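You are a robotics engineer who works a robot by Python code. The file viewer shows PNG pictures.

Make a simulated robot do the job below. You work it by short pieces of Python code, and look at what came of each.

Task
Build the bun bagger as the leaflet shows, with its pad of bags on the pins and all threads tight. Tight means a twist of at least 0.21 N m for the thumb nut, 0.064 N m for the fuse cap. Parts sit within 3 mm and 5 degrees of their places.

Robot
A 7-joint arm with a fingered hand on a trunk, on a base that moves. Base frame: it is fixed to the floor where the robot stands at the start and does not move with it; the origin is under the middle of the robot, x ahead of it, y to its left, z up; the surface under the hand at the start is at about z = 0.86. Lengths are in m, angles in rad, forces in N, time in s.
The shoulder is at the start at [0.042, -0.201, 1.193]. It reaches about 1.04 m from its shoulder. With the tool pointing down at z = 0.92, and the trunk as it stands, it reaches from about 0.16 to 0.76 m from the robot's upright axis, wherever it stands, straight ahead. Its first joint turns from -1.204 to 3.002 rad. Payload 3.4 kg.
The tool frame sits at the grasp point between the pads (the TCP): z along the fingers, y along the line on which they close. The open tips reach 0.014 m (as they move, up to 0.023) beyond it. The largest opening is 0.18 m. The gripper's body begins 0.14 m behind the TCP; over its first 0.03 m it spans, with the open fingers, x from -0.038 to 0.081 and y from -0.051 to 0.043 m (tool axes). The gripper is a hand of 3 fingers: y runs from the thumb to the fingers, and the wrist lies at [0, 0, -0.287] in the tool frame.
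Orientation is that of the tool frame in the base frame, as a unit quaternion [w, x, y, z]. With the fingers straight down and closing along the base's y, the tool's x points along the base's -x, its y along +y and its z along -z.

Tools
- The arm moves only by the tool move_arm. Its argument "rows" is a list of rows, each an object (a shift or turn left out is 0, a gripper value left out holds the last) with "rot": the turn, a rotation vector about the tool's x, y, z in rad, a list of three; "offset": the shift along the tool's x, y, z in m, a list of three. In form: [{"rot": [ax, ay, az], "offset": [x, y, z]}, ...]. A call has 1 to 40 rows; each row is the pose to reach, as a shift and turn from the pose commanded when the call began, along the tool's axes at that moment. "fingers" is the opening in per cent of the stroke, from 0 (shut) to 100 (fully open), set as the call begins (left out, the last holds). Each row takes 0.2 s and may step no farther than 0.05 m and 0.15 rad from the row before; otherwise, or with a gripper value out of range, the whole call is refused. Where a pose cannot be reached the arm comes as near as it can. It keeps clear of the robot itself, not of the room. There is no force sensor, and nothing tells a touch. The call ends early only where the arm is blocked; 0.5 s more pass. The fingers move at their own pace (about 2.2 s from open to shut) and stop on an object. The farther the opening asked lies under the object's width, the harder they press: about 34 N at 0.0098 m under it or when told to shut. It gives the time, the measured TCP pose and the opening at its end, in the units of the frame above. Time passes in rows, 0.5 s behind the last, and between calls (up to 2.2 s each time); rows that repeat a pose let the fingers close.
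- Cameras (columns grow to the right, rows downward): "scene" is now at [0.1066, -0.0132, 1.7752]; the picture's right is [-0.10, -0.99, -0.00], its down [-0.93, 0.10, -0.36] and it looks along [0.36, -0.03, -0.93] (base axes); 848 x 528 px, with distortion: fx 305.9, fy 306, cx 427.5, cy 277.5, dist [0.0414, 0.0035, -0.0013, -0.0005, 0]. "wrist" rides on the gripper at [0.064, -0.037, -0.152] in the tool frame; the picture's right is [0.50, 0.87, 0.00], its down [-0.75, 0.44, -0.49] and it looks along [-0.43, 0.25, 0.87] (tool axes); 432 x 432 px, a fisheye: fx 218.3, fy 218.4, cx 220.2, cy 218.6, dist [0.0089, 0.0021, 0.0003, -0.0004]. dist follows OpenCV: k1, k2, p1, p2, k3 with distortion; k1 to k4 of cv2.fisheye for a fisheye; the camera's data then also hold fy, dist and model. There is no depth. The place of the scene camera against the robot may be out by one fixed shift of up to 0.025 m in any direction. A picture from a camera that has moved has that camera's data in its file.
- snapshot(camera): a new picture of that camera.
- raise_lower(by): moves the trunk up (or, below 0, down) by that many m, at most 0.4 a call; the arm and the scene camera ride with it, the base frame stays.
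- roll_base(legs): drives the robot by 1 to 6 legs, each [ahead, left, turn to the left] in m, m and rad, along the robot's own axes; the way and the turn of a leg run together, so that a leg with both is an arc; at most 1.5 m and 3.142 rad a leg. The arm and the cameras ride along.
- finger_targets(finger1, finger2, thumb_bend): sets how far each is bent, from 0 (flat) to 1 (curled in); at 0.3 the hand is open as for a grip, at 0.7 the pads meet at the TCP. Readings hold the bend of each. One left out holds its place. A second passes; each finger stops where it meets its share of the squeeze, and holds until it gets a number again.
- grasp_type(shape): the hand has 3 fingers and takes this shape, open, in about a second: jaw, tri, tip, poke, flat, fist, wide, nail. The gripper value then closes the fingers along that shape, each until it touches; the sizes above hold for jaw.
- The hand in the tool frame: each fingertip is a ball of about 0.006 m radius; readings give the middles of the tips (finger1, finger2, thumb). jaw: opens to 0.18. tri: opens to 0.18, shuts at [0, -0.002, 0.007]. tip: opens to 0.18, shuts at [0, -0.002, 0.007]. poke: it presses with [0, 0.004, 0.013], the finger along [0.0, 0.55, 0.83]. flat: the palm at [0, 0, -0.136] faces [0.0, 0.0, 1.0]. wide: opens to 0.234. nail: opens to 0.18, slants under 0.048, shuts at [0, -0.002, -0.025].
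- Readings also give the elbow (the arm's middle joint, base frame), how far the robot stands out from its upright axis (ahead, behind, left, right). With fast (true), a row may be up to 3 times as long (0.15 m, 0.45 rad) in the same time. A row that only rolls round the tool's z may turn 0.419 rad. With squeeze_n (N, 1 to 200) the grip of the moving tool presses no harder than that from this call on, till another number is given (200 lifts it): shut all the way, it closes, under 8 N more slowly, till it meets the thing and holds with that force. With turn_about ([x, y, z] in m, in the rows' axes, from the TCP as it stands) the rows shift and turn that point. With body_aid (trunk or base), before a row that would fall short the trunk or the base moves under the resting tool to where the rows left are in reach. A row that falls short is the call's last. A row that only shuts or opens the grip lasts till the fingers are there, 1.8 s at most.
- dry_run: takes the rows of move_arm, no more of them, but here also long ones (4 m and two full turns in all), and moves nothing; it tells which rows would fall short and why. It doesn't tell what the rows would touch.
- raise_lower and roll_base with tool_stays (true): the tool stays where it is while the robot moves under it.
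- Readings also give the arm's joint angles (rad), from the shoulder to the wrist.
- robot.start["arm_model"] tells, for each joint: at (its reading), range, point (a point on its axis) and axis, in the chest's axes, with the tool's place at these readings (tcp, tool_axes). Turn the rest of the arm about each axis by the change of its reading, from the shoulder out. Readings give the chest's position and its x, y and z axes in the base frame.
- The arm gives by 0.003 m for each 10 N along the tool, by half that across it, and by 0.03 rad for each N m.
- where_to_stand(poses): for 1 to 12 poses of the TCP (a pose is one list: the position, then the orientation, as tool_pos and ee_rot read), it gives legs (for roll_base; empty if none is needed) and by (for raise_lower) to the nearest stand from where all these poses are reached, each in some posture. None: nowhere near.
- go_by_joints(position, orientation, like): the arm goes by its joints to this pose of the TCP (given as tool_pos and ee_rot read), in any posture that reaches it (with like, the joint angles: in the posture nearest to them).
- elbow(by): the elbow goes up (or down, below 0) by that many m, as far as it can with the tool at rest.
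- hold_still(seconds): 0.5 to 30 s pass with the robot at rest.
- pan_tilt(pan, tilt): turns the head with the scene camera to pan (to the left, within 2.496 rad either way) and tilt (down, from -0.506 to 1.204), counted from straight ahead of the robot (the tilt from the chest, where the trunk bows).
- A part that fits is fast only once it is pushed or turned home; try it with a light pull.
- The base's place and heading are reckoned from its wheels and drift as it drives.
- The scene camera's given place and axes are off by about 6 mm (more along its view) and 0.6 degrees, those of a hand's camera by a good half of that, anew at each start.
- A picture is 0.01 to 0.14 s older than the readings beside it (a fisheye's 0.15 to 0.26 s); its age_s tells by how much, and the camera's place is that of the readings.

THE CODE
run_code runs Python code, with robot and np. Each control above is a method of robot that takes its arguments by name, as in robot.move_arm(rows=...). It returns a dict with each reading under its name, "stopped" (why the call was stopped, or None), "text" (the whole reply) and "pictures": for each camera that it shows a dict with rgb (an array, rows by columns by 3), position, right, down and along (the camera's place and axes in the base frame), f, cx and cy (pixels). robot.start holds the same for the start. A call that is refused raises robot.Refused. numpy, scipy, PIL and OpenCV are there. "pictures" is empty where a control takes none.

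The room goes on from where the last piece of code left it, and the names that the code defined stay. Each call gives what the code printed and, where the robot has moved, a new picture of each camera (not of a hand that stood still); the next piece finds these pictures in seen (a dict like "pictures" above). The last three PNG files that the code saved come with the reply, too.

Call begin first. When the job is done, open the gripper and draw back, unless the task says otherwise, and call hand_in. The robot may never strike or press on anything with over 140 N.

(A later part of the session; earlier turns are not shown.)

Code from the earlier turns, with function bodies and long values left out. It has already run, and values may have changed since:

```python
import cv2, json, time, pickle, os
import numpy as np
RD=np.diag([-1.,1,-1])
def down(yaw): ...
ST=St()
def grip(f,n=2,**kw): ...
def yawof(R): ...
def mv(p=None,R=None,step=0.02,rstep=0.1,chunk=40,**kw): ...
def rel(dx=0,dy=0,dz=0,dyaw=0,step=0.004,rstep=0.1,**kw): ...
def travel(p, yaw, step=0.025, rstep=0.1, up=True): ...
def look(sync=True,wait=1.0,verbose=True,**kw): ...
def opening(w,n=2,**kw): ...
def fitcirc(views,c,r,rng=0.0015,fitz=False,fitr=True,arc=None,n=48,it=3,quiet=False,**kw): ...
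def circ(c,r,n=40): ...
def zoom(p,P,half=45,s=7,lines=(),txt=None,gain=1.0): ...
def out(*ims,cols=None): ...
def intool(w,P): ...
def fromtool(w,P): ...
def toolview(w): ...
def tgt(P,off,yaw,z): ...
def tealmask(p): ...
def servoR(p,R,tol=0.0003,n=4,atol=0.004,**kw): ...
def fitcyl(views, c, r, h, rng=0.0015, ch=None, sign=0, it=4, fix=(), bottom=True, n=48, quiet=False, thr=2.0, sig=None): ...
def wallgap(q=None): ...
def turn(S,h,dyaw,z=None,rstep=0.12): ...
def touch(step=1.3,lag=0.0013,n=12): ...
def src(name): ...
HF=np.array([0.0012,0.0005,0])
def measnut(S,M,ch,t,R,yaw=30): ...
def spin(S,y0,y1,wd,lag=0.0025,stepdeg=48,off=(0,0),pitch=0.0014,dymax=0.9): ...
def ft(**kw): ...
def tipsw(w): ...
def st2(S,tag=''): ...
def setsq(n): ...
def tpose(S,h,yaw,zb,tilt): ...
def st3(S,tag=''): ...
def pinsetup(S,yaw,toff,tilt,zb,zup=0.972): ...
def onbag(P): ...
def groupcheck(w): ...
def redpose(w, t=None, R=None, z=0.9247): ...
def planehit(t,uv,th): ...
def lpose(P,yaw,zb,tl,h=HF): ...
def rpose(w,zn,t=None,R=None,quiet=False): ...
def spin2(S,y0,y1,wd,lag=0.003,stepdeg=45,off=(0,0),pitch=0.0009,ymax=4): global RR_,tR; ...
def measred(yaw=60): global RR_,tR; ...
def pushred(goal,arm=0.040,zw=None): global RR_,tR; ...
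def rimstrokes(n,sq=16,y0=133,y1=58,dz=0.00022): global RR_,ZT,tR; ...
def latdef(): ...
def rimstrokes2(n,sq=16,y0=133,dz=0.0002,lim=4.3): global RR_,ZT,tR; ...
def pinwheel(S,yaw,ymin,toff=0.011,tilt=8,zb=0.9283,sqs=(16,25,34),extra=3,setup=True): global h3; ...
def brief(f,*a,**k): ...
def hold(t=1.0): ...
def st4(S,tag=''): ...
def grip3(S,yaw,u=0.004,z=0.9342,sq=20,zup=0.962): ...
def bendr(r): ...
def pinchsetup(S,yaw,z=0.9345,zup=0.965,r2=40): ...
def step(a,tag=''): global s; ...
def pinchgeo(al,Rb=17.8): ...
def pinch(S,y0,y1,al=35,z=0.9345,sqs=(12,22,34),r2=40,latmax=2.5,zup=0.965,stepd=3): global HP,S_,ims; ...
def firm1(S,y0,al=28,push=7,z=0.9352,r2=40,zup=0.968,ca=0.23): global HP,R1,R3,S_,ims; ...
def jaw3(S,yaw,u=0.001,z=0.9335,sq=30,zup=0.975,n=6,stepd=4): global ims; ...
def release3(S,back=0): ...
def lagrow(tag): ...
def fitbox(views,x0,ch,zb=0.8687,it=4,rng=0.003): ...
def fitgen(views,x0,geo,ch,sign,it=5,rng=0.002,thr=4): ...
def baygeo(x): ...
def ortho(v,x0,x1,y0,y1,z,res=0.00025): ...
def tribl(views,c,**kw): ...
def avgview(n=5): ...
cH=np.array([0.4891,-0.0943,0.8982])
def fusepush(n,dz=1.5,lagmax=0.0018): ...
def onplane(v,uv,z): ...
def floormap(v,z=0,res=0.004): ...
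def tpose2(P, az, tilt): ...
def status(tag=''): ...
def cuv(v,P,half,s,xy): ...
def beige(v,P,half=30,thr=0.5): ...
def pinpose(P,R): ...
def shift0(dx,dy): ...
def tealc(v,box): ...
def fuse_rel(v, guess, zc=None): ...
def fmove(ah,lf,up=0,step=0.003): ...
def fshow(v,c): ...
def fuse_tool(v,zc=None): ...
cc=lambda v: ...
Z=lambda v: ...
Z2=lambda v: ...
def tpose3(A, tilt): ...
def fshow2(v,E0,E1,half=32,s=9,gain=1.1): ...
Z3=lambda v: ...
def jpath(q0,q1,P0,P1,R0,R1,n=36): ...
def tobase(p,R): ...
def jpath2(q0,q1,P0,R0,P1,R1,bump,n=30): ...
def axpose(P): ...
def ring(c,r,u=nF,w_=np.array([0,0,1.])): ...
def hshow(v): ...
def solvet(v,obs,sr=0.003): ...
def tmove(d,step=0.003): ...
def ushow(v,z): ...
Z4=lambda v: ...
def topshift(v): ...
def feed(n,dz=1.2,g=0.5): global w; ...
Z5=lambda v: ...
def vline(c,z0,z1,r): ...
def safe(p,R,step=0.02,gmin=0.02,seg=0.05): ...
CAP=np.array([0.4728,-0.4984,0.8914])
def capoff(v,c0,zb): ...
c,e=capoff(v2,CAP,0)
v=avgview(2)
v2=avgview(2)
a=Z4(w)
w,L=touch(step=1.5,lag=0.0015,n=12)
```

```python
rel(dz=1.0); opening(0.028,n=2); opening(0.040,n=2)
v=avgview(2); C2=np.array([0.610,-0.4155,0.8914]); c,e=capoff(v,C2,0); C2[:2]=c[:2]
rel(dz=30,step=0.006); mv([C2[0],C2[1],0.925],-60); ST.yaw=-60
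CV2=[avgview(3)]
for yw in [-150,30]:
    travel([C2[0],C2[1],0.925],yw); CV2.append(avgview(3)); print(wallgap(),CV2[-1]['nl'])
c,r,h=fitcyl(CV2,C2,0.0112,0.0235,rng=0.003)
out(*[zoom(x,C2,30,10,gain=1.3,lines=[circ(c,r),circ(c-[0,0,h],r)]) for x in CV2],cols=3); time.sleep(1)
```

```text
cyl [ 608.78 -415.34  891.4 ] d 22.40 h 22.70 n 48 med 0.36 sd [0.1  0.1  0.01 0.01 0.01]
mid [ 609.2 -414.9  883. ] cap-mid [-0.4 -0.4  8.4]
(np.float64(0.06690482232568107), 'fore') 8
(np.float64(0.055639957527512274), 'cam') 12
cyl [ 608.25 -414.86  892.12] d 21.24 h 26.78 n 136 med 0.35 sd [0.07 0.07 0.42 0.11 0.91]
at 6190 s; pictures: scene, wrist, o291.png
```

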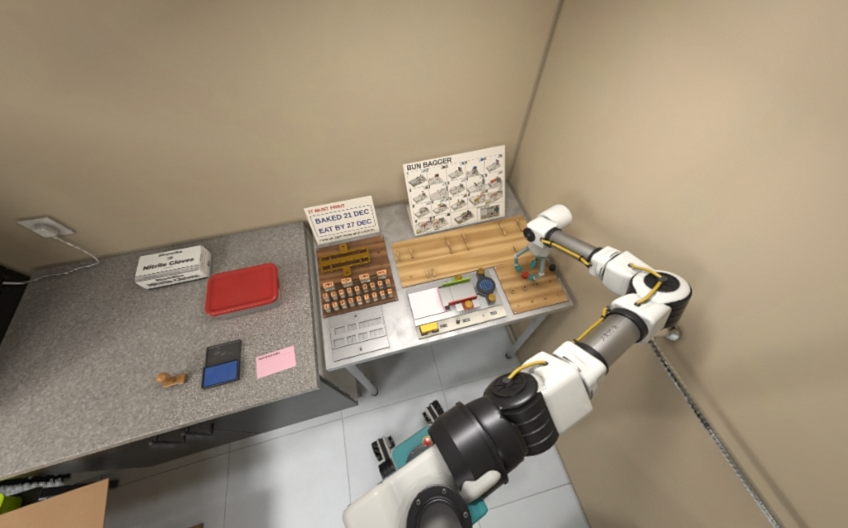

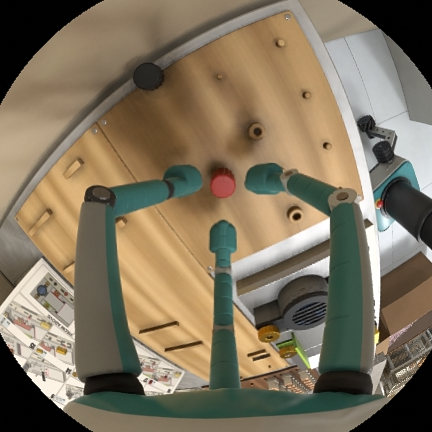

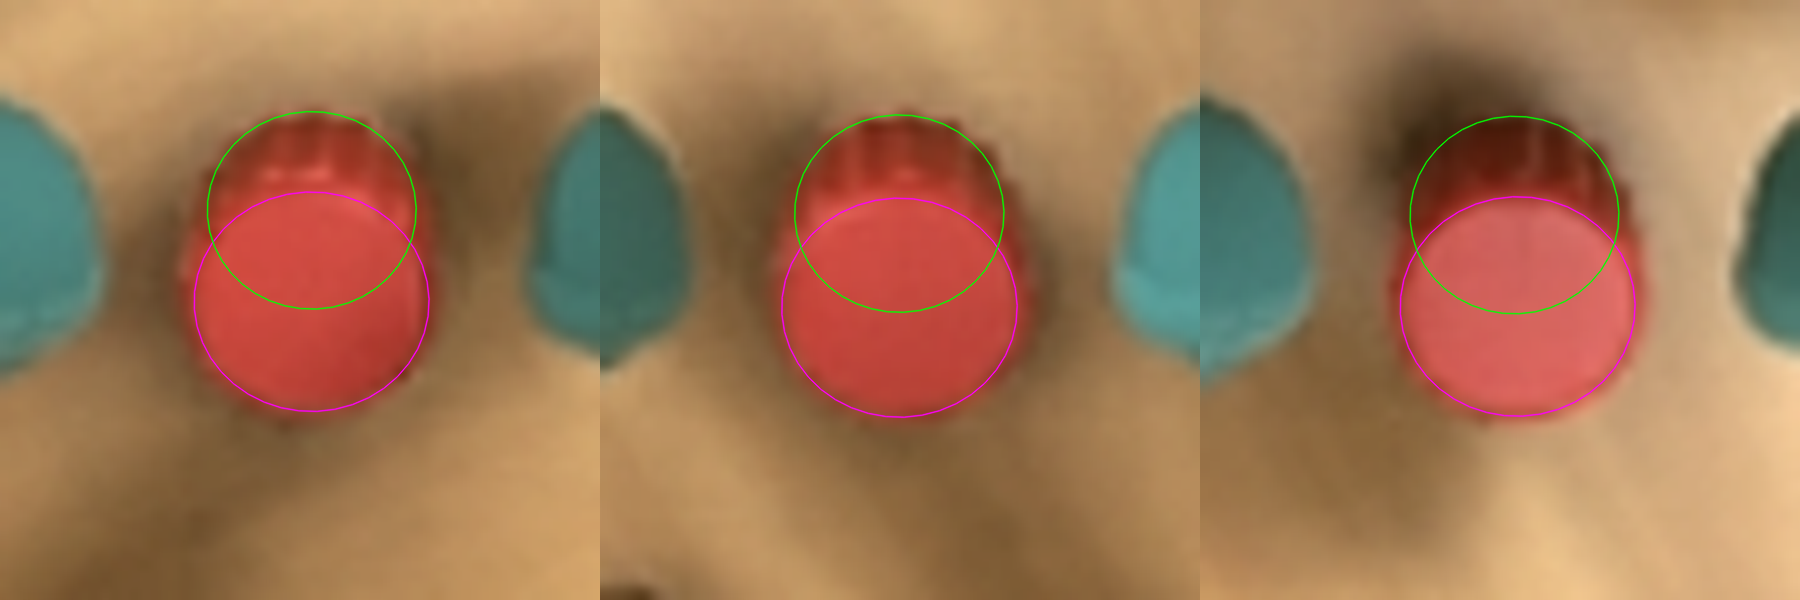

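```python
C2=np.array([0.60825,-0.41486,0.8925])
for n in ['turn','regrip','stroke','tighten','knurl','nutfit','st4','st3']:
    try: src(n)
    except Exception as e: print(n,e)
```

```text
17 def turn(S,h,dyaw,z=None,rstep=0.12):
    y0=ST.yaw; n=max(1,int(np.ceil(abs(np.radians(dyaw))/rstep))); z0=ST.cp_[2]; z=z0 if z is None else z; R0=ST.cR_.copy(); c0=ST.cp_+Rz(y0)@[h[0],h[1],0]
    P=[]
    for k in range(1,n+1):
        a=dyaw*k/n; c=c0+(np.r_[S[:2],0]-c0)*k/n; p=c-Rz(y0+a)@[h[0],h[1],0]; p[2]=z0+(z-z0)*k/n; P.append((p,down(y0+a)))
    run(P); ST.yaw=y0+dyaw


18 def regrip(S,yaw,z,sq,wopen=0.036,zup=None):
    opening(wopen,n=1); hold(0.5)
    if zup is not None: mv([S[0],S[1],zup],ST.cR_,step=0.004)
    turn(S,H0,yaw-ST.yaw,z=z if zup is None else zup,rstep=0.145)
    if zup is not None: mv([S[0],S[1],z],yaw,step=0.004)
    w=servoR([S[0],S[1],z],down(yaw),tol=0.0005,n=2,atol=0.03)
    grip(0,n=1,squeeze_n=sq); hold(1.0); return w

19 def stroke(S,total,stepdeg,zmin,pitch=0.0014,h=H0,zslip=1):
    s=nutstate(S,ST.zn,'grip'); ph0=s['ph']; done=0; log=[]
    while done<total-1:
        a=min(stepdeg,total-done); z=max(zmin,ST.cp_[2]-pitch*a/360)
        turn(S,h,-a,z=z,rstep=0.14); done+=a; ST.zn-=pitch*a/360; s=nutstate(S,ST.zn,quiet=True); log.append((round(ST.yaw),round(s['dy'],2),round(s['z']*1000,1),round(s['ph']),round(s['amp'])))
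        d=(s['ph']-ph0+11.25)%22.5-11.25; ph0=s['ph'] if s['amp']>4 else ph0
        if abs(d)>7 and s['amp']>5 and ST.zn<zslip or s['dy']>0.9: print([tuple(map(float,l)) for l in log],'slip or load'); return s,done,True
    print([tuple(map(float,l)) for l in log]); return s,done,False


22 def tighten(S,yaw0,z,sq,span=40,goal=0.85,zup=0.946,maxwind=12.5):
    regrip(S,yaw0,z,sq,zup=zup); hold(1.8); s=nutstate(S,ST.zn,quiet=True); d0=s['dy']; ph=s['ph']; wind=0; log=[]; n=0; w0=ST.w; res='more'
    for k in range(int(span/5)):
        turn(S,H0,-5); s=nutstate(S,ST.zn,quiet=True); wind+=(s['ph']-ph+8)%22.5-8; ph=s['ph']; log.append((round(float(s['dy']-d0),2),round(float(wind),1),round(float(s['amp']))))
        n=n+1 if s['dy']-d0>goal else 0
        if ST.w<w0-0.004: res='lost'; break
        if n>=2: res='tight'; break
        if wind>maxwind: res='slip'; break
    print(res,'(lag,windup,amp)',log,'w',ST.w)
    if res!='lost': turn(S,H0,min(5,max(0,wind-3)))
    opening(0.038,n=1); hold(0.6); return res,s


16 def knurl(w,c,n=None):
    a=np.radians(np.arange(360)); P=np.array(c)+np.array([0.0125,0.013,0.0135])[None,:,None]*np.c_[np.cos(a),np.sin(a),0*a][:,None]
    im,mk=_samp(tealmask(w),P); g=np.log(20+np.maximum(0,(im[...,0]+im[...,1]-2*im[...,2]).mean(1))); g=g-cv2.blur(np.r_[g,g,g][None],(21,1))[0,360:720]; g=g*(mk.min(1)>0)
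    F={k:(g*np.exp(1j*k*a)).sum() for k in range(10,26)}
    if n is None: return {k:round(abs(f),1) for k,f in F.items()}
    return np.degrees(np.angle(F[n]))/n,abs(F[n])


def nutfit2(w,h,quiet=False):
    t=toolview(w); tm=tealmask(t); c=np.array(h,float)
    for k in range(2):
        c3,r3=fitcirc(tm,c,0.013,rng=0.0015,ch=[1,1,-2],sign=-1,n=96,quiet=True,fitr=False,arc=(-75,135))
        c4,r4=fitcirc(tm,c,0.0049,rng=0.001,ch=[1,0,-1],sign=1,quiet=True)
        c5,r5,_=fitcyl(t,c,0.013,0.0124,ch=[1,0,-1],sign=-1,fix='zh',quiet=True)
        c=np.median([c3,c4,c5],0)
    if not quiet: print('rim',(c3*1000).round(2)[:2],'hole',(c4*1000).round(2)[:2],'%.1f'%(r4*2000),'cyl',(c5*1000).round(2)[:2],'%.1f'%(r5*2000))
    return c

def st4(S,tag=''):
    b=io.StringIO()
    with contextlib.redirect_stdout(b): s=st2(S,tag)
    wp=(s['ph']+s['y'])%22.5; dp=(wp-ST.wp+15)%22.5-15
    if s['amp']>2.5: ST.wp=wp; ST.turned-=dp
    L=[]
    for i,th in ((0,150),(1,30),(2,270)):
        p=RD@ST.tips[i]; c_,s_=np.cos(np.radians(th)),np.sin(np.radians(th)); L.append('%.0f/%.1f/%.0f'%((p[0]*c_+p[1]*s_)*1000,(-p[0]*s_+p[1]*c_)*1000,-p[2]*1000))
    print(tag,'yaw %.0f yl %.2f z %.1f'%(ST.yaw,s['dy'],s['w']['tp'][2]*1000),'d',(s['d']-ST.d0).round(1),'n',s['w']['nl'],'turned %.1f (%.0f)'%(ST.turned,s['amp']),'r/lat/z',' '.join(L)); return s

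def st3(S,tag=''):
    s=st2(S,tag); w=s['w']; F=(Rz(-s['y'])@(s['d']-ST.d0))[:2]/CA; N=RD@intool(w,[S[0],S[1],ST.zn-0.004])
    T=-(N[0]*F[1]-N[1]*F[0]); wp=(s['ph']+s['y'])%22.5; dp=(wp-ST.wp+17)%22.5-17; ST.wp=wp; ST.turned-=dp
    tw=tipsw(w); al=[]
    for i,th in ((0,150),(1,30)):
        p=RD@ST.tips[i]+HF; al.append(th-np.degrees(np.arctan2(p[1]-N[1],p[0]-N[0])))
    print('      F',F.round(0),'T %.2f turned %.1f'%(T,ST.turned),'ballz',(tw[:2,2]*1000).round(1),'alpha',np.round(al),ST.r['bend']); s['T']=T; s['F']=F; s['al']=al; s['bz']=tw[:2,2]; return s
at 6190 s; pictures: none, as the robot has not moved
```

```python
opening(0.034,n=1)
w=servoR(tgt(C2,HF,30,0.908),down(30),tol=0.0004,n=2,atol=0.02)
mv(tgt(C2,HF,30,0.8915),30,step=0.004)
w=servoR(tgt(C2,HF,30,0.891),down(30),tol=0.0004,n=3,atol=0.02); va=avgview(3)
c,r,h=fitcyl(va,C2,0.011,0.0238,rng=0.002,fix=('z','h')); print('cap in tool',(RD@intool(va,c)*1000).round(2),'tcp z',va['tp'][2])
opening(0.027,n=1,squeeze_n=5); grip(0,n=1,squeeze_n=5); hold(1.0); grip(0,n=1,squeeze_n=8); hold(1.0); vb=avgview(3); print(ST.w,(ST.tips*1000).round(1).tolist(),vb['tp']*1000)
zg=vb['tp'][2]
rel(dz=12,step=0.003); vc=avgview(4); print(ST.w)
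out(Z4(va),Z4(vb),Z4(vc),cols=3); time.sleep(1)
```

```text
servo 2 err [ 0.13  0.47 -0.06] ang [-3.6 -0.9 -2. ] n 15
servo 3 err [-0.13 -0.37  0.1 ] ang [-2.9  5.6  6.6] n 18
cyl [ 608.28 -415.3   892.5 ] d 22.63 h 23.80 n 43 med 0.24 sd [0.09 0.09 0.01 0.07 0.01]
cap in tool [ 0.76 -0.15  1.6 ] tcp z 0.8908945190195536
0.021 [[14.1, 7.9, 6.9], [-13.4, 7.7, 7.4], [-0.2, -13.9, 7.0]] [ 607.6481 -415.5299  890.9106]
0.021
at 6209 s; pictures: scene, wrist, o292.png
```

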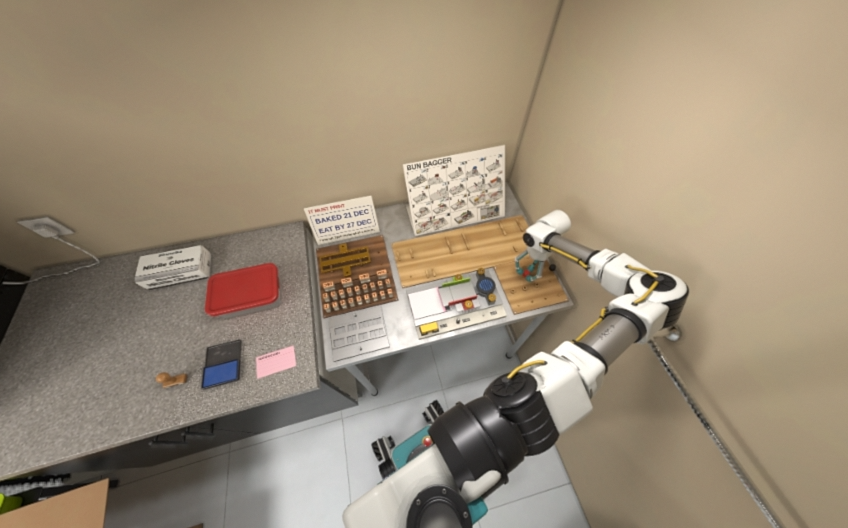

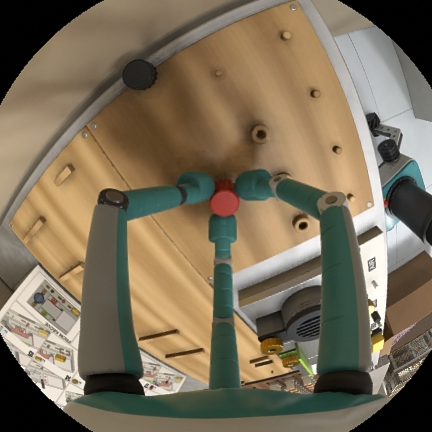

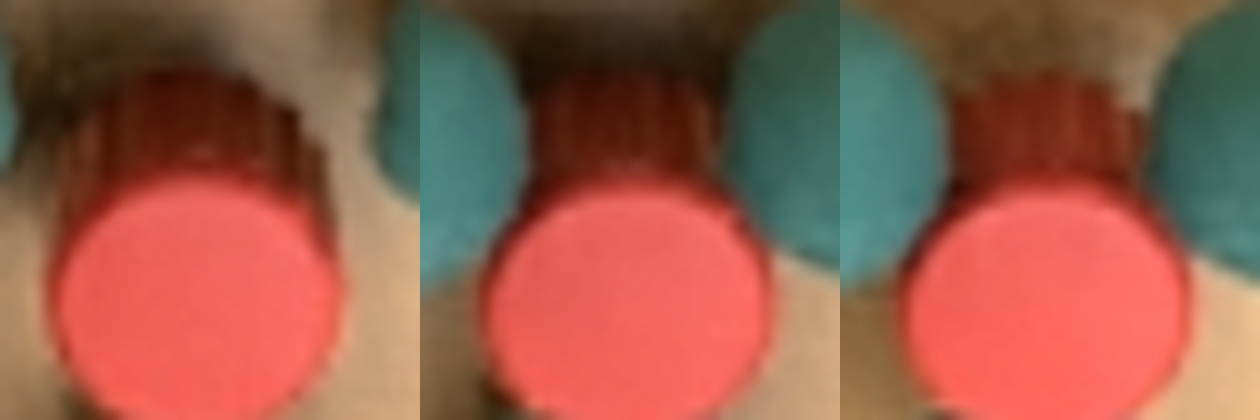

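```python
def capfit(v,c0=(0.0012,0.0005),zt=0.0016,H=0.0238,quiet=False):
    t=tealmask(toolview(v)); ct,rt=fitcirc(t,np.array([c0[0],c0[1],zt]),0.0103,rng=0.0015,n=96,quiet=True)
    cc,rr,_=fitcyl(toolview(v),np.array([c0[0],c0[1],zt]),0.011,H,rng=0.002,fix=('z','h'),quiet=True)
    if not quiet: print('top',(ct*1000).round(2),'d %.1f'%(rt*2000),'cyl',(cc*1000).round(2),'d %.1f'%(rr*2000))
    return ct,cc
for v in (va,vb,vc): capfit(v)
rel(dz=40,step=0.008)
travel([0.60,-0.36,1.0],0); travel([0.53,-0.15,1.0],0); status()
travel([0.488,-0.094,0.975],20); vd=avgview(4); print(vd['nl'],ST.w); capfit(vd)
t=toolview(vd); ct,cc=capfit(vd,quiet=True)
out(zoom(t,[0,0,-0.008],32,14,gain=1.3,lines=[circ(ct,0.0103),circ(ct-[0,0,0.0238],0.0112)]),zoom(toolview(vc),[0,0,-0.008],32,14,gain=1.3,lines=[circ(ct,0.0103),circ(ct-[0,0,0.0238],0.0112)]),cols=2); time.sleep(1)
```

```text
top [0.96 0.44 1.6 ] d 21.7 cyl [ 0.68 -0.2   1.6 ] d 22.7
top [1.16 1.54 1.6 ] d 21.6 cyl [0.61 1.18 1.6 ] d 22.1
top [1.34 1.51 1.6 ] d 21.7 cyl [0.47 0.95 1.6 ] d 22.4
 tcp [ 0.53  -0.15   0.999] el [ 0.28 -0.41  1.35] wr [ 0.53 -0.15  1.29] q [ 0.69  1.55 -0.91  2.34  1.4  -1.43 -0.49] wall 0.078 xmax 0.59 chest 1.359
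9 0.0198
top [0.3  0.01 1.6 ] d 22.6 cyl [0.66 0.22 1.6 ] d 22.3
at 6217 s; pictures: scene, wrist, o293.png
```

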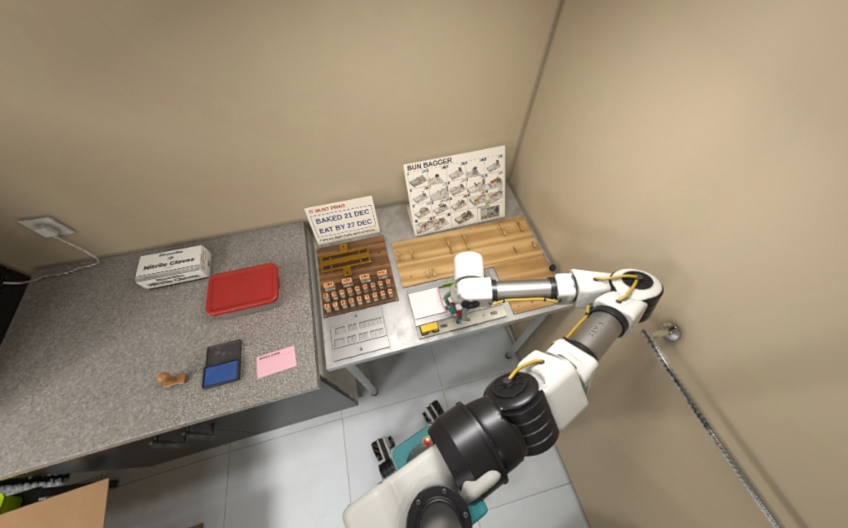

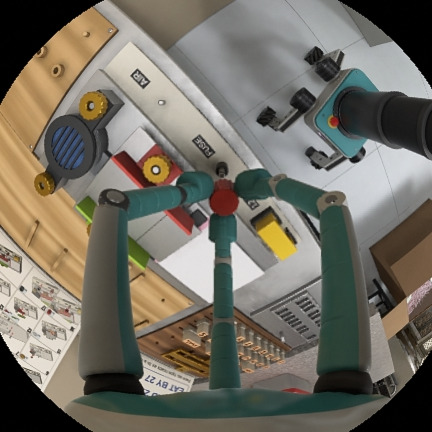

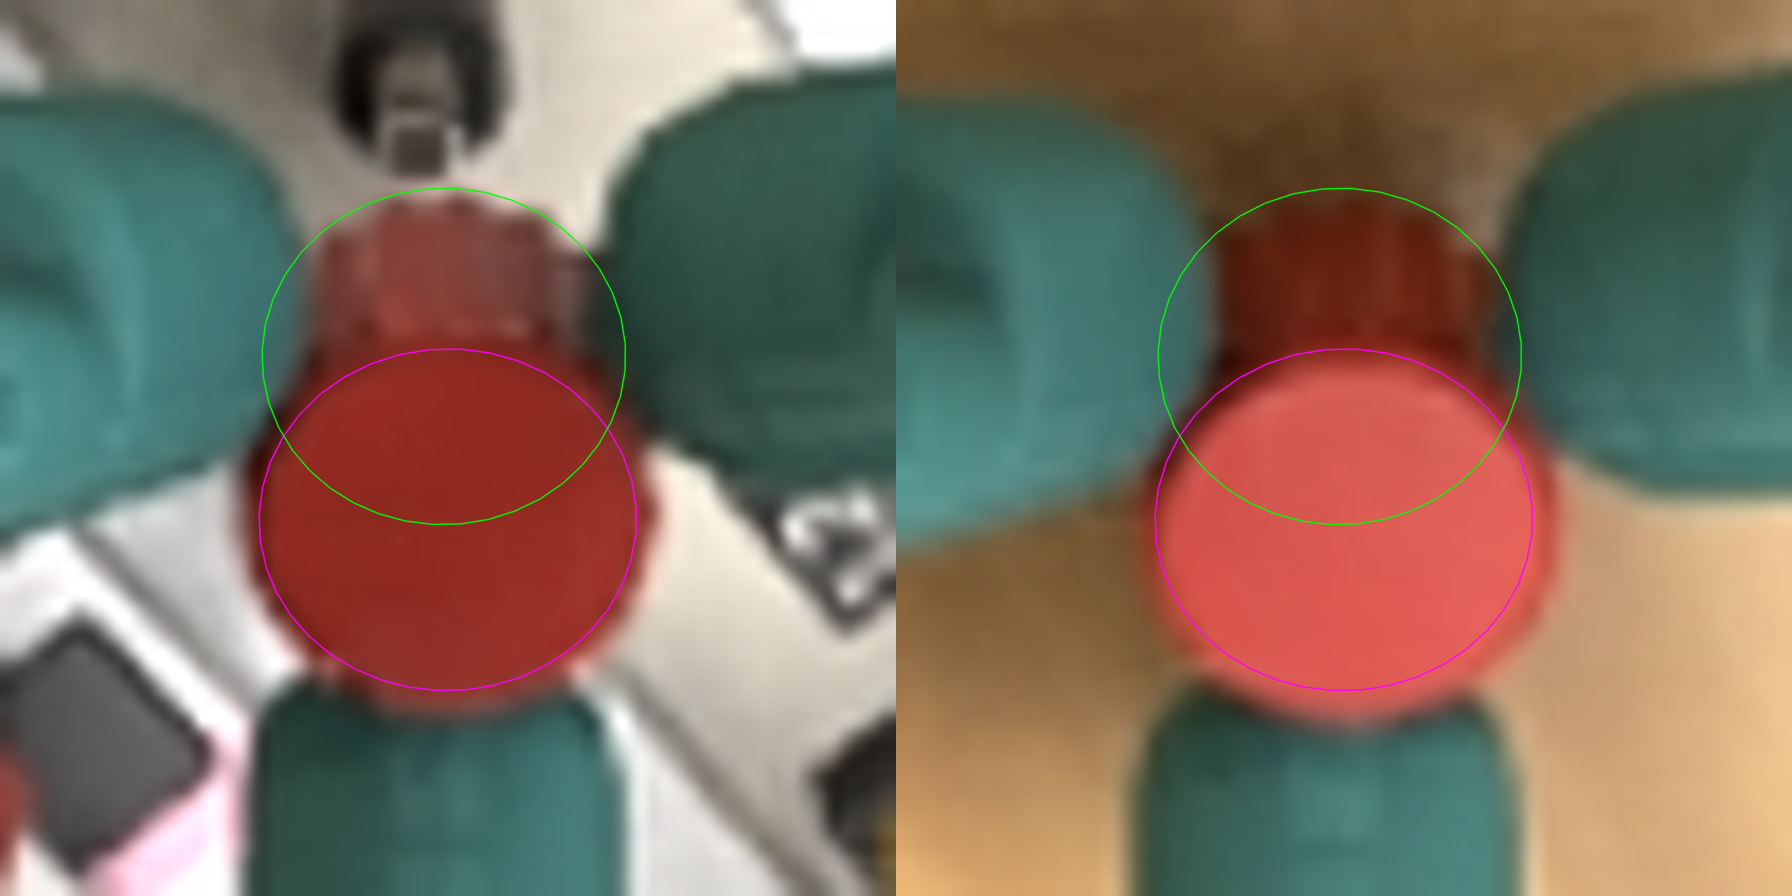

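```python
hC=np.array([0.0008,0.0006,0]); ST.yaw=20
mv(tgt(cH,hC,20,0.955),20,step=0.006)
w=servoR(tgt(cH,hC,20,0.955),down(20),tol=0.0004,n=2,atol=0.02); v1=avgview(4)
c1,r1,_=fitcyl(v1,cH,0.0068,0.016,fix=('z','h'),sign=1)
mv(tgt(cH,hC,20,0.940),20,step=0.004)
w=servoR(tgt(cH,hC,20,0.940),down(20),tol=0.0003,n=3,atol=0.02); v2=avgview(4)
def HZ(v,s=14): return zoom(v,cH+[0,0,0.012],28,s,gain=1.3,lines=[circ(cH,0.0068),circ(cH-[0,0,0.016],0.0068),circ(cH+[0,0,0.0145],0.0032),circ(fromtool(v,RD@(hC+[0,0,-0.0222])),0.0112)])
print(v1['nl'],v2['nl']); capfit(v2)
out(HZ(v1),HZ(v2),cols=2); time.sleep(1)
```

```text
servo 2 err [ 0.61  0.4  -0.5 ] ang [ 5.4 -1.2 -3.1] n 12
cyl [489.02 -94.39 898.2 ] d 13.76 h 16.00 n 31 med 0.09 sd [0.16 0.17 0.01 0.13 0.01]
servo 3 err [-0.1  -0.71  0.55] ang [-3.5 -0.5 -3.1] n 11
10 12
top [0.36 0.41 1.6 ] d 22.7 cyl [0.54 0.49 1.6 ] d 22.5
at 6229 s; pictures: scene, wrist, o294.png
```

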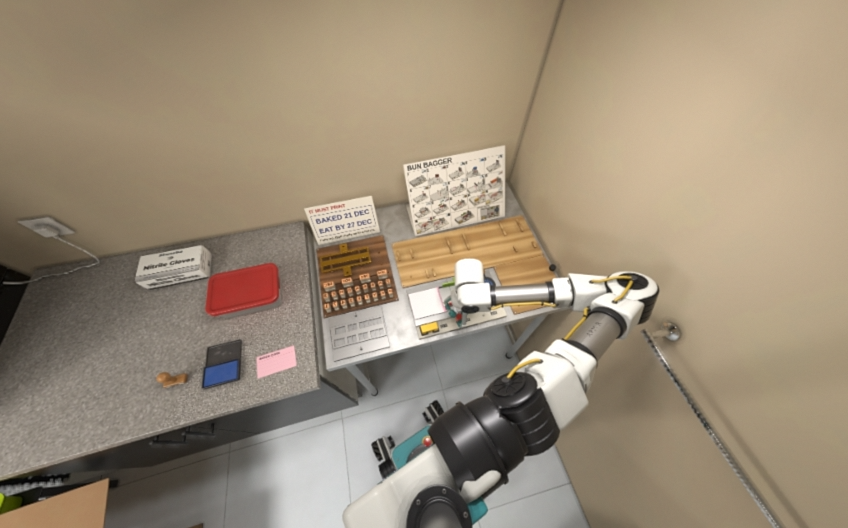

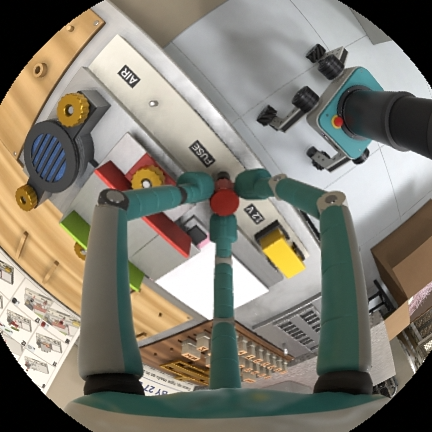

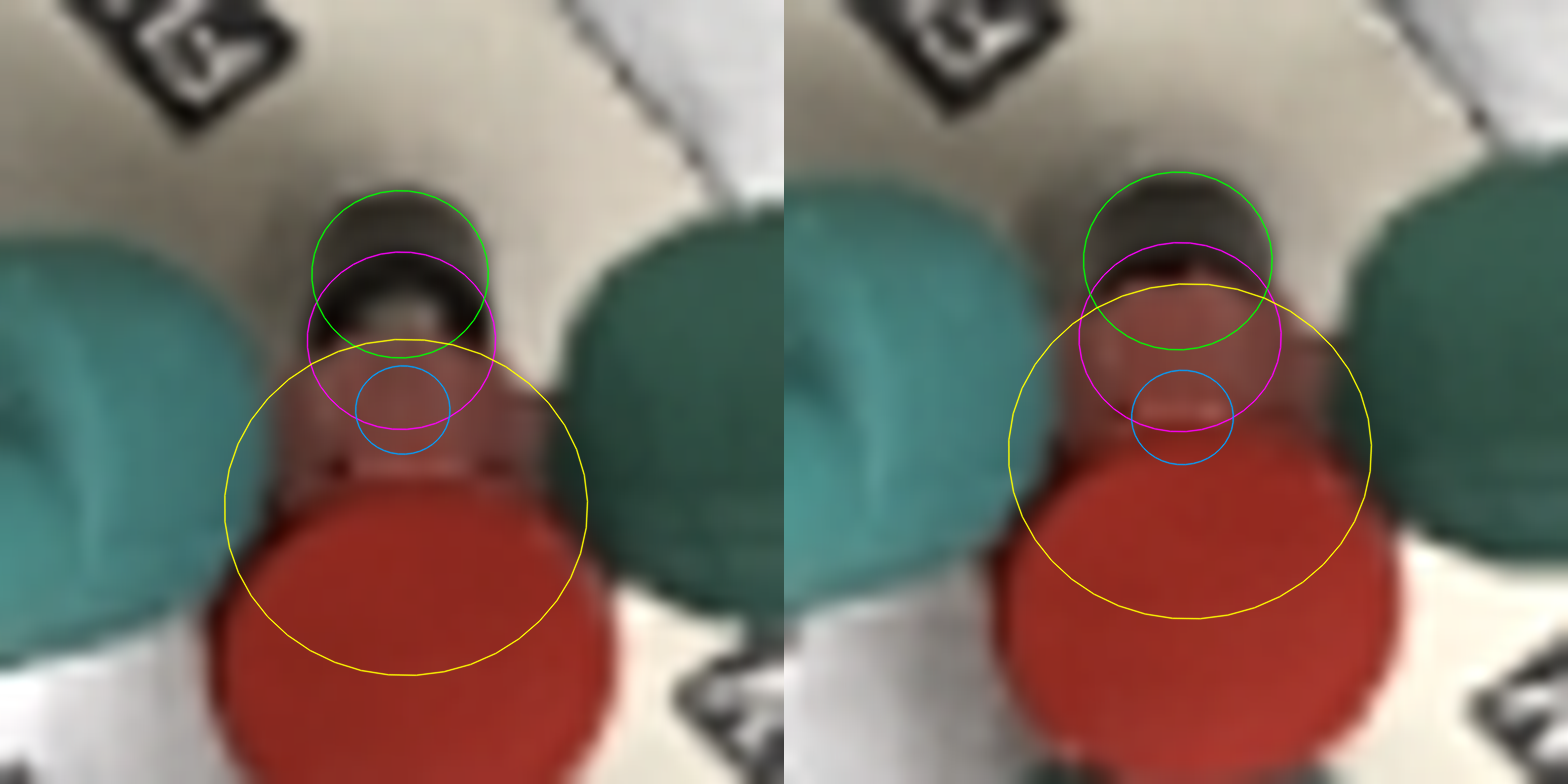

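```python
hC=np.array([0.0005,0.0004,0])
def feed2(S,h,n,dz=1.2,g=0.6,lagmax=0.0015,zmin=0.0,w=None):
    w=look(sync=False,verbose=False,wait=0.5) if w is None else w; z0=w['tp'][2]-ST.cp_[2]
    for k in range(n):
        e=np.array(S)[:2]-fromtool(w,RD@(h+[0,0,-0.02]))[:2]; d=e*1000*g
        rel(dx=d[0],dy=d[1],dz=-dz,step=0.001); w=look(sync=False,verbose=False,wait=0.7); L=w['tp'][2]-ST.cp_[2]
        e=np.array(S)[:2]-fromtool(w,RD@(h+[0,0,-0.02]))[:2]
        print('z %.1f lag %.1f'%(w['tp'][2]*1000,L*1000),'err',(e*1000).round(1),'n',w['nl'],'w %.1f'%(ST.w*1000),(ST.tips*1000).round(1).tolist())
        if L>lagmax or w['tp'][2]<zmin: print('stop'); break
    return w
w=look(verbose=False); w=feed2(cH,hC,6,dz=2.7,w=w); a=avgview(3); capfit(a)
out(Z4(v2),Z4(a),HZ(a,7),cols=3); time.sleep(1)
```

```text
z 937.3 lag 0.6 err [-0.4  0.4] n 10 w 20.3 [[13.5, 7.6, 7.1], [-13.6, 7.2, 7.0], [-0.2, -13.9, 7.0]]
z 935.2 lag 1.1 err [ 0.5 -0.9] n 8 w 20.3 [[14.5, 8.6, 5.6], [-14.0, 8.1, 6.1], [-0.2, -13.9, 7.0]]
z 932.2 lag 0.8 err [-0.4 -0.5] n 9 w 20.3 [[14.1, 8.0, 6.9], [-12.9, 7.8, 7.0], [-0.2, -13.9, 7.0]]
z 929.7 lag 1.0 err [0.9 0. ] n 9 w 20.5 [[14.4, 7.7, 6.7], [-13.7, 6.9, 6.5], [-0.2, -13.9, 7.0]]
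z 926.4 lag 0.4 err [-0.2  0.5] n 8 w 20.5 [[14.8, 6.5, 6.9], [-13.1, 8.5, 6.8], [-0.2, -13.9, 7.0]]
z 924.9 lag 1.7 err [0.3 0. ] n 7 w 20.5 [[14.3, 8.0, 6.7], [-14.9, 7.9, 6.8], [-0.2, -13.9, 7.0]]
stop
top [0.36 0.2  1.6 ] d 22.4 cyl [0.45 0.23 1.6 ] d 22.4
at 6240 s; pictures: scene, wrist, o295.png
```

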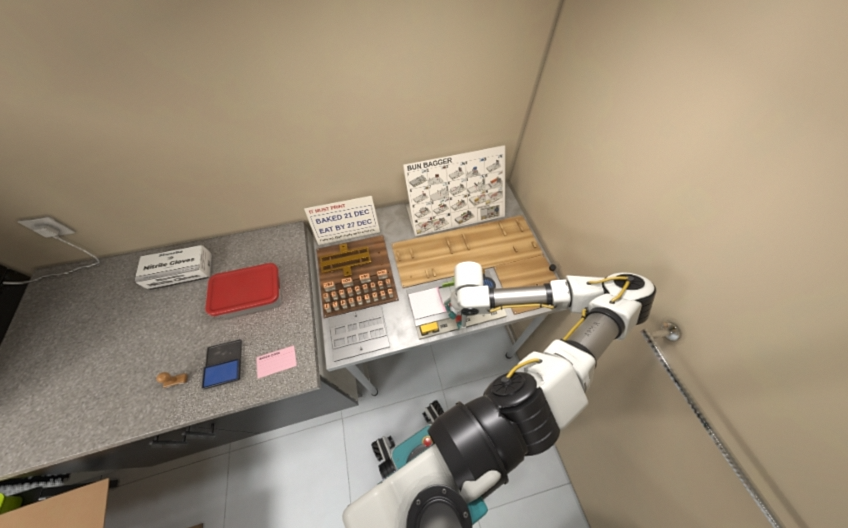

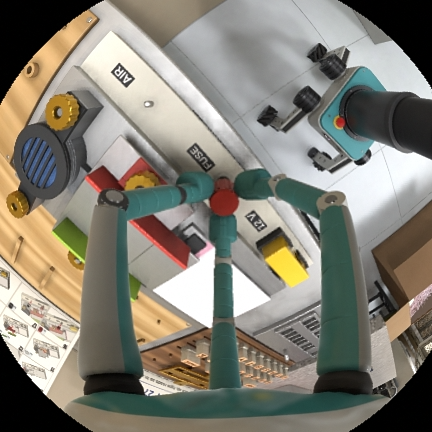

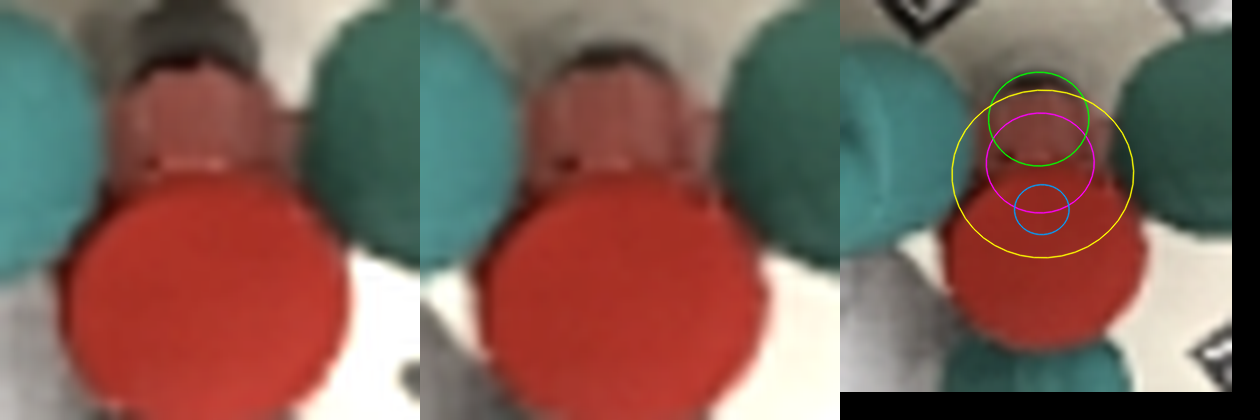

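```python
w=feed2(cH,hC,10,dz=1.2,lagmax=0.0028,zmin=0.912); b=avgview(3); capfit(b)
out(Z4(a),Z4(b),HZ(b,7),cols=3); time.sleep(1)
```

```text
z 922.6 lag 0.5 err [ 0.5 -0.2] n 6 w 20.5 [[14.3, 8.0, 6.7], [-14.9, 7.9, 6.8], [-0.2, -13.9, 7.0]]
z 921.1 lag 0.2 err [-0.3 -0.2] n 5 w 20.5 [[14.4, 7.9, 5.6], [-13.4, 6.9, 7.0], [-0.2, -13.9, 7.0]]
z 920.0 lag 0.3 err [-1.   0.3] n 7 w 21.0 [[13.7, 8.4, 6.9], [-12.8, 7.4, 7.5], [-0.2, -13.9, 7.0]]
z 919.2 lag 0.7 err [-0.2  0.2] n 5 w 21.1 [[13.7, 8.4, 6.9], [-14.3, 7.7, 7.0], [-0.2, -13.9, 7.0]]
z 918.6 lag 1.3 err [-0.3  0.2] n 4 w 21.2 [[13.7, 8.4, 6.9], [-14.3, 7.7, 7.0], [-0.2, -13.9, 7.0]]
z 918.4 lag 2.3 err [-0.3  0.1] n 8 w 20.9 [[13.7, 8.4, 6.9], [-14.3, 8.2, 6.4], [-0.2, -13.9, 7.0]]
z 917.9 lag 3.1 err [-0.3  0.2] n 6 w 19.9 [[13.7, 8.4, 6.9], [-14.3, 8.2, 6.4], [-0.1, -13.6, 6.8]]
stop
top [0.81 1.1  1.6 ] d 22.8 cyl [0.65 0.96 1.6 ] d 22.9
at 6251 s; pictures: scene, wrist, o296.png
```

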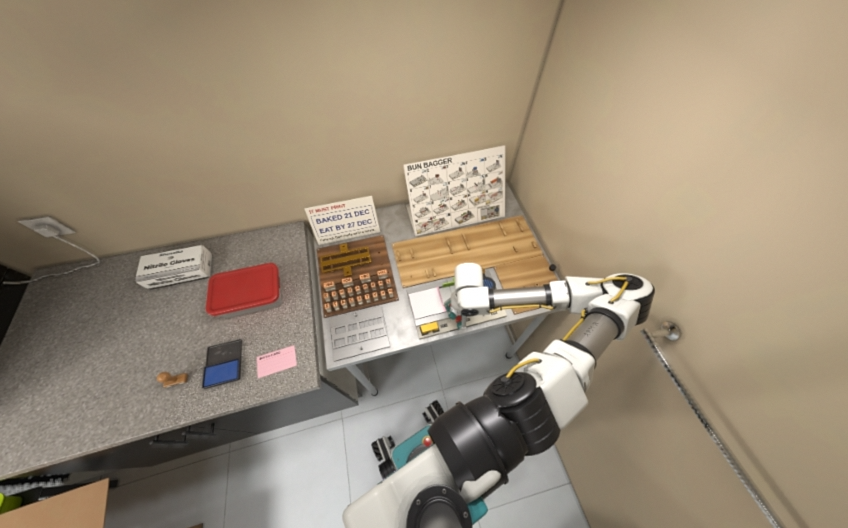

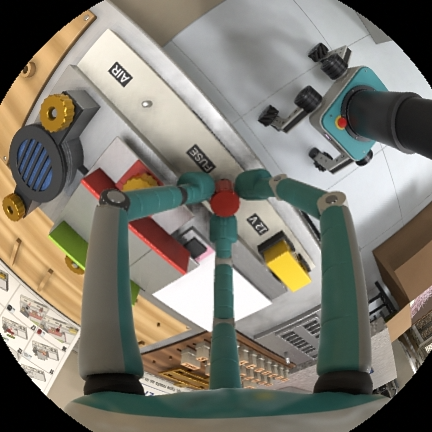

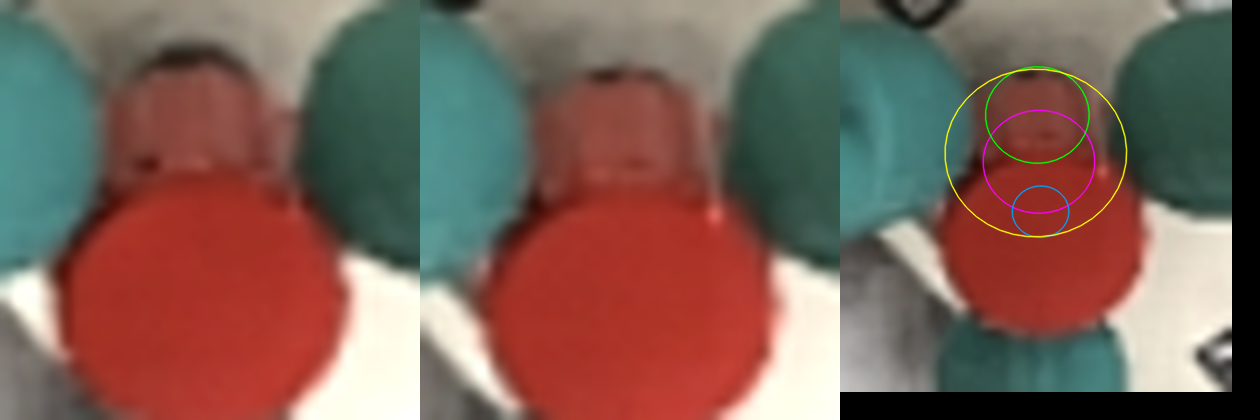

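```python
rel(dz=1.0); P0=ST.cp_.copy(); ims=[]
def cs(tag=''):
    v=avgview(2); ct,cc=capfit(v,quiet=True); L=v['tp'][2]-ST.cp_[2]; cw=fromtool(v,RD@cc)
    print(tag,'z %.1f lag %.1f'%(v['tp'][2]*1000,L*1000),'tcp-cmd',((v['tp']-ST.cp_)[:2]*1000).round(1),'yl %.2f'%((yawof(v['tR'])-ST.yaw+180)%360-180),'cap in tool',(cc[:2]*1000).round(1),'top-cH',((cw-cH)[:2]*1000).round(1),'n',v['nl'],'w %.1f'%(ST.w*1000)); return v
ims.append(Z4(cs('0')))
for d in [(1.2,0),(0,1.2),(-1.2,0),(0,-1.2),(0,0)]:
    mv(P0+np.r_[d,0]/1000,step=0.001); ims.append(Z4(cs(str(d))))
out(*ims,cols=3); time.sleep(1)
```

```text
0 z 918.3 lag 2.4 tcp-cmd [ 1.  -0.6] yl 0.27 cap in tool [0.4 1.2] top-cH [-0.1  0.1] n 7 w 20.3
(1.2, 0) z 917.8 lag 2.0 tcp-cmd [ 0.1 -0.7] yl 0.22 cap in tool [0.2 1.4] top-cH [0.1 0.1] n 6 w 22.0
(0, 1.2) z 918.0 lag 2.1 tcp-cmd [ 0.9 -1.6] yl 0.27 cap in tool [0.4 0.9] top-cH [0.  0.1] n 4 w 22.0
(-1.2, 0) z 917.9 lag 2.1 tcp-cmd [ 1.2 -0.2] yl 0.21 cap in tool [1.  0.5] top-cH [-0.2 -0. ] n 8 w 21.0
(0, -1.2) z 918.1 lag 2.3 tcp-cmd [0.4 0.1] yl 0.22 cap in tool [0.9 1.3] top-cH [-0.2 -0.1] n 7 w 21.1
(0, 0) z 918.3 lag 2.4 tcp-cmd [ 0.8 -0.7] yl 0.17 cap in tool [0.5 1.1] top-cH [-0.1 -0.1] n 7 w 20.9
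at 6258 s; pictures: scene, wrist, o297.png
```

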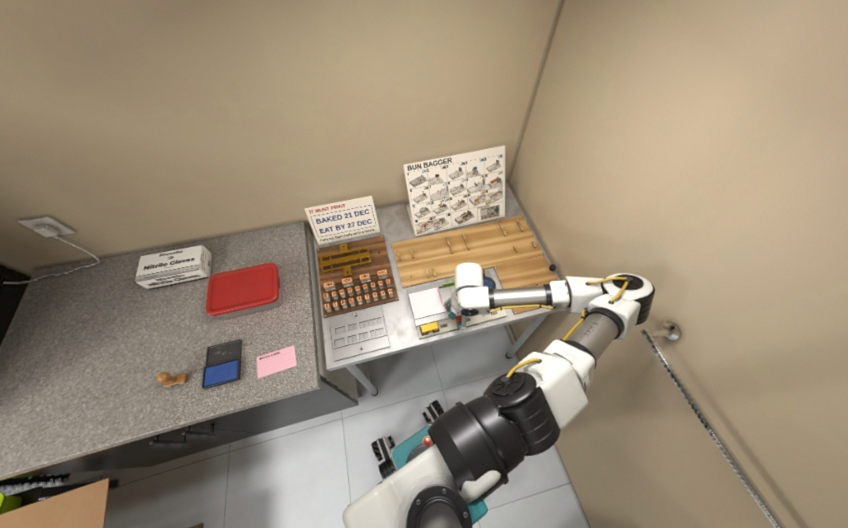

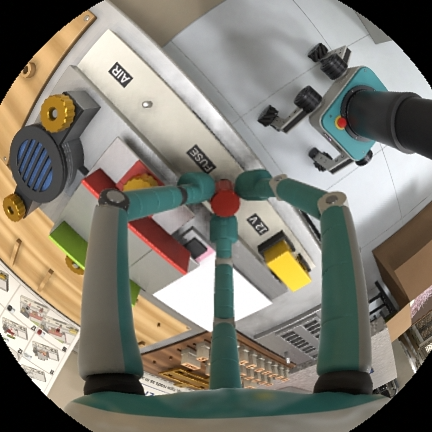

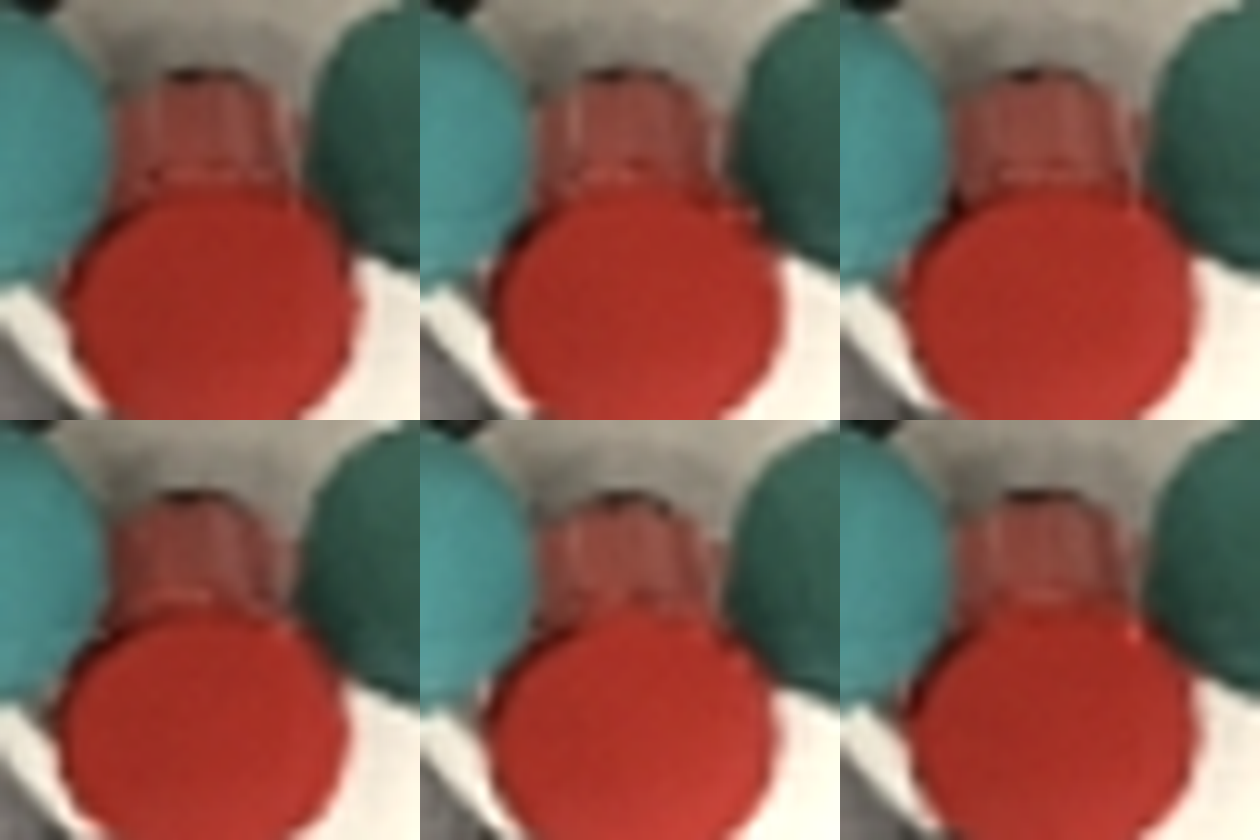

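```python
def f2pos(v):
    im=np.asarray(v['rgb'],float); g=(im[...,1]+im[...,2])/2-im[...,0]; r=[]
    for row in range(224,234):
        x=g[row,203:244]; t=np.clip(x/np.median(x[14:27]),0,1); r.append((t*np.arange(203,244)).sum()/t.sum())
    return float(np.median(r))
def lat():
    L=[]
    for i,th in ((0,150),(1,30),(2,270)):
        p=RD@ST.tips[i]; c_,s_=np.cos(np.radians(th)),np.sin(np.radians(th)); L.append('%.0f/%.1f/%.0f'%((p[0]*c_+p[1]*s_)*1000,(-p[0]*s_+p[1]*c_)*1000,-p[2]*1000))
    return ' '.join(L)
def cs(tag=''):
    v=avgview(2); ct,cc=capfit(v,quiet=True); L=v['tp'][2]-ST.cp_[2]; cw=fromtool(v,RD@cc); v['L']=L; v['f2']=f2pos(v); v['cc']=cc
    print(tag,'yaw %.0f z %.1f lag %.1f'%(ST.yaw,v['tp'][2]*1000,L*1000),'d',((v['tp']-ST.cp_)[:2]*1000).round(1),'yl %.2f'%((yawof(v['tR'])-ST.yaw+180)%360-180),'cap',(cc[:2]*1000).round(1),'top-cH',((cw-cH)[:2]*1000).round(1),'n',v['nl'],'w %.1f'%(ST.w*1000),'f2 %.2f'%v['f2'],lat()); return v
hC=np.array([0.0007,0.0008,0]); SH=cH[:2]+np.array([-0.0005,0.0005])
grip(0,n=1,squeeze_n=10); rel(dz=0.7); v=cs('start'); ims=[Z4(v)]; f20=v['f2']
for k in range(5):
    turn(SH,hC,-25,z=ST.cp_[2]-0.0001); v=cs(); ims.append(Z4(v))
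    if abs(v['f2']-f20)>2.5 or ST.w<0.017: print('load'); break
out(*ims,cols=3); time.sleep(1)
```

```text
start yaw 20 z 918.3 lag 1.7 d [ 1.  -0.7] yl 0.17 cap [0.3 1.2] top-cH [-0.1 -0. ] n 7 w 20.4 f2 224.95 16/0.5/7 15/1.2/8 14/0.4/7
 yaw -5 z 917.8 lag 1.4 d [ 0.4 -0.3] yl -0.15 cap [0.6 0.9] top-cH [-0.2  0.3] n 4 w 20.8 f2 224.61 16/0.5/7 15/0.7/7 14/0.4/7
 yaw -30 z 917.1 lag 0.7 d [-0.1 -0.6] yl -0.39 cap [0.8 0.7] top-cH [-0.6 -0.2] n 5 w 20.5 f2 223.49 15/-1.0/6 16/0.6/7 15/0.2/7
 yaw -55 z 917.4 lag 1.1 d [ 1.3 -0.5] yl -0.33 cap [0.6 0.4] top-cH [ 0.5 -0.1] n 7 w 20.7 f2 222.83 16/0.3/6 15/-0.7/6 15/0.2/7
 yaw -80 z 917.0 lag 0.9 d [ 1.2 -0.8] yl -0.21 cap [0.5 0.3] top-cH [ 0.2 -0.2] n 6 w 20.7 f2 222.88 16/0.3/6 15/0.3/5 15/0.2/7
 yaw -105 z 917.5 lag 1.4 d [ 1.1 -0.7] yl -0.21 cap [0.8 0.3] top-cH [ 0.1 -0.1] n 8 w 20.5 f2 222.15 14/-1.5/6 16/0.4/6 15/0.2/7
load
at 6269 s; pictures: scene, wrist, o298.png
```

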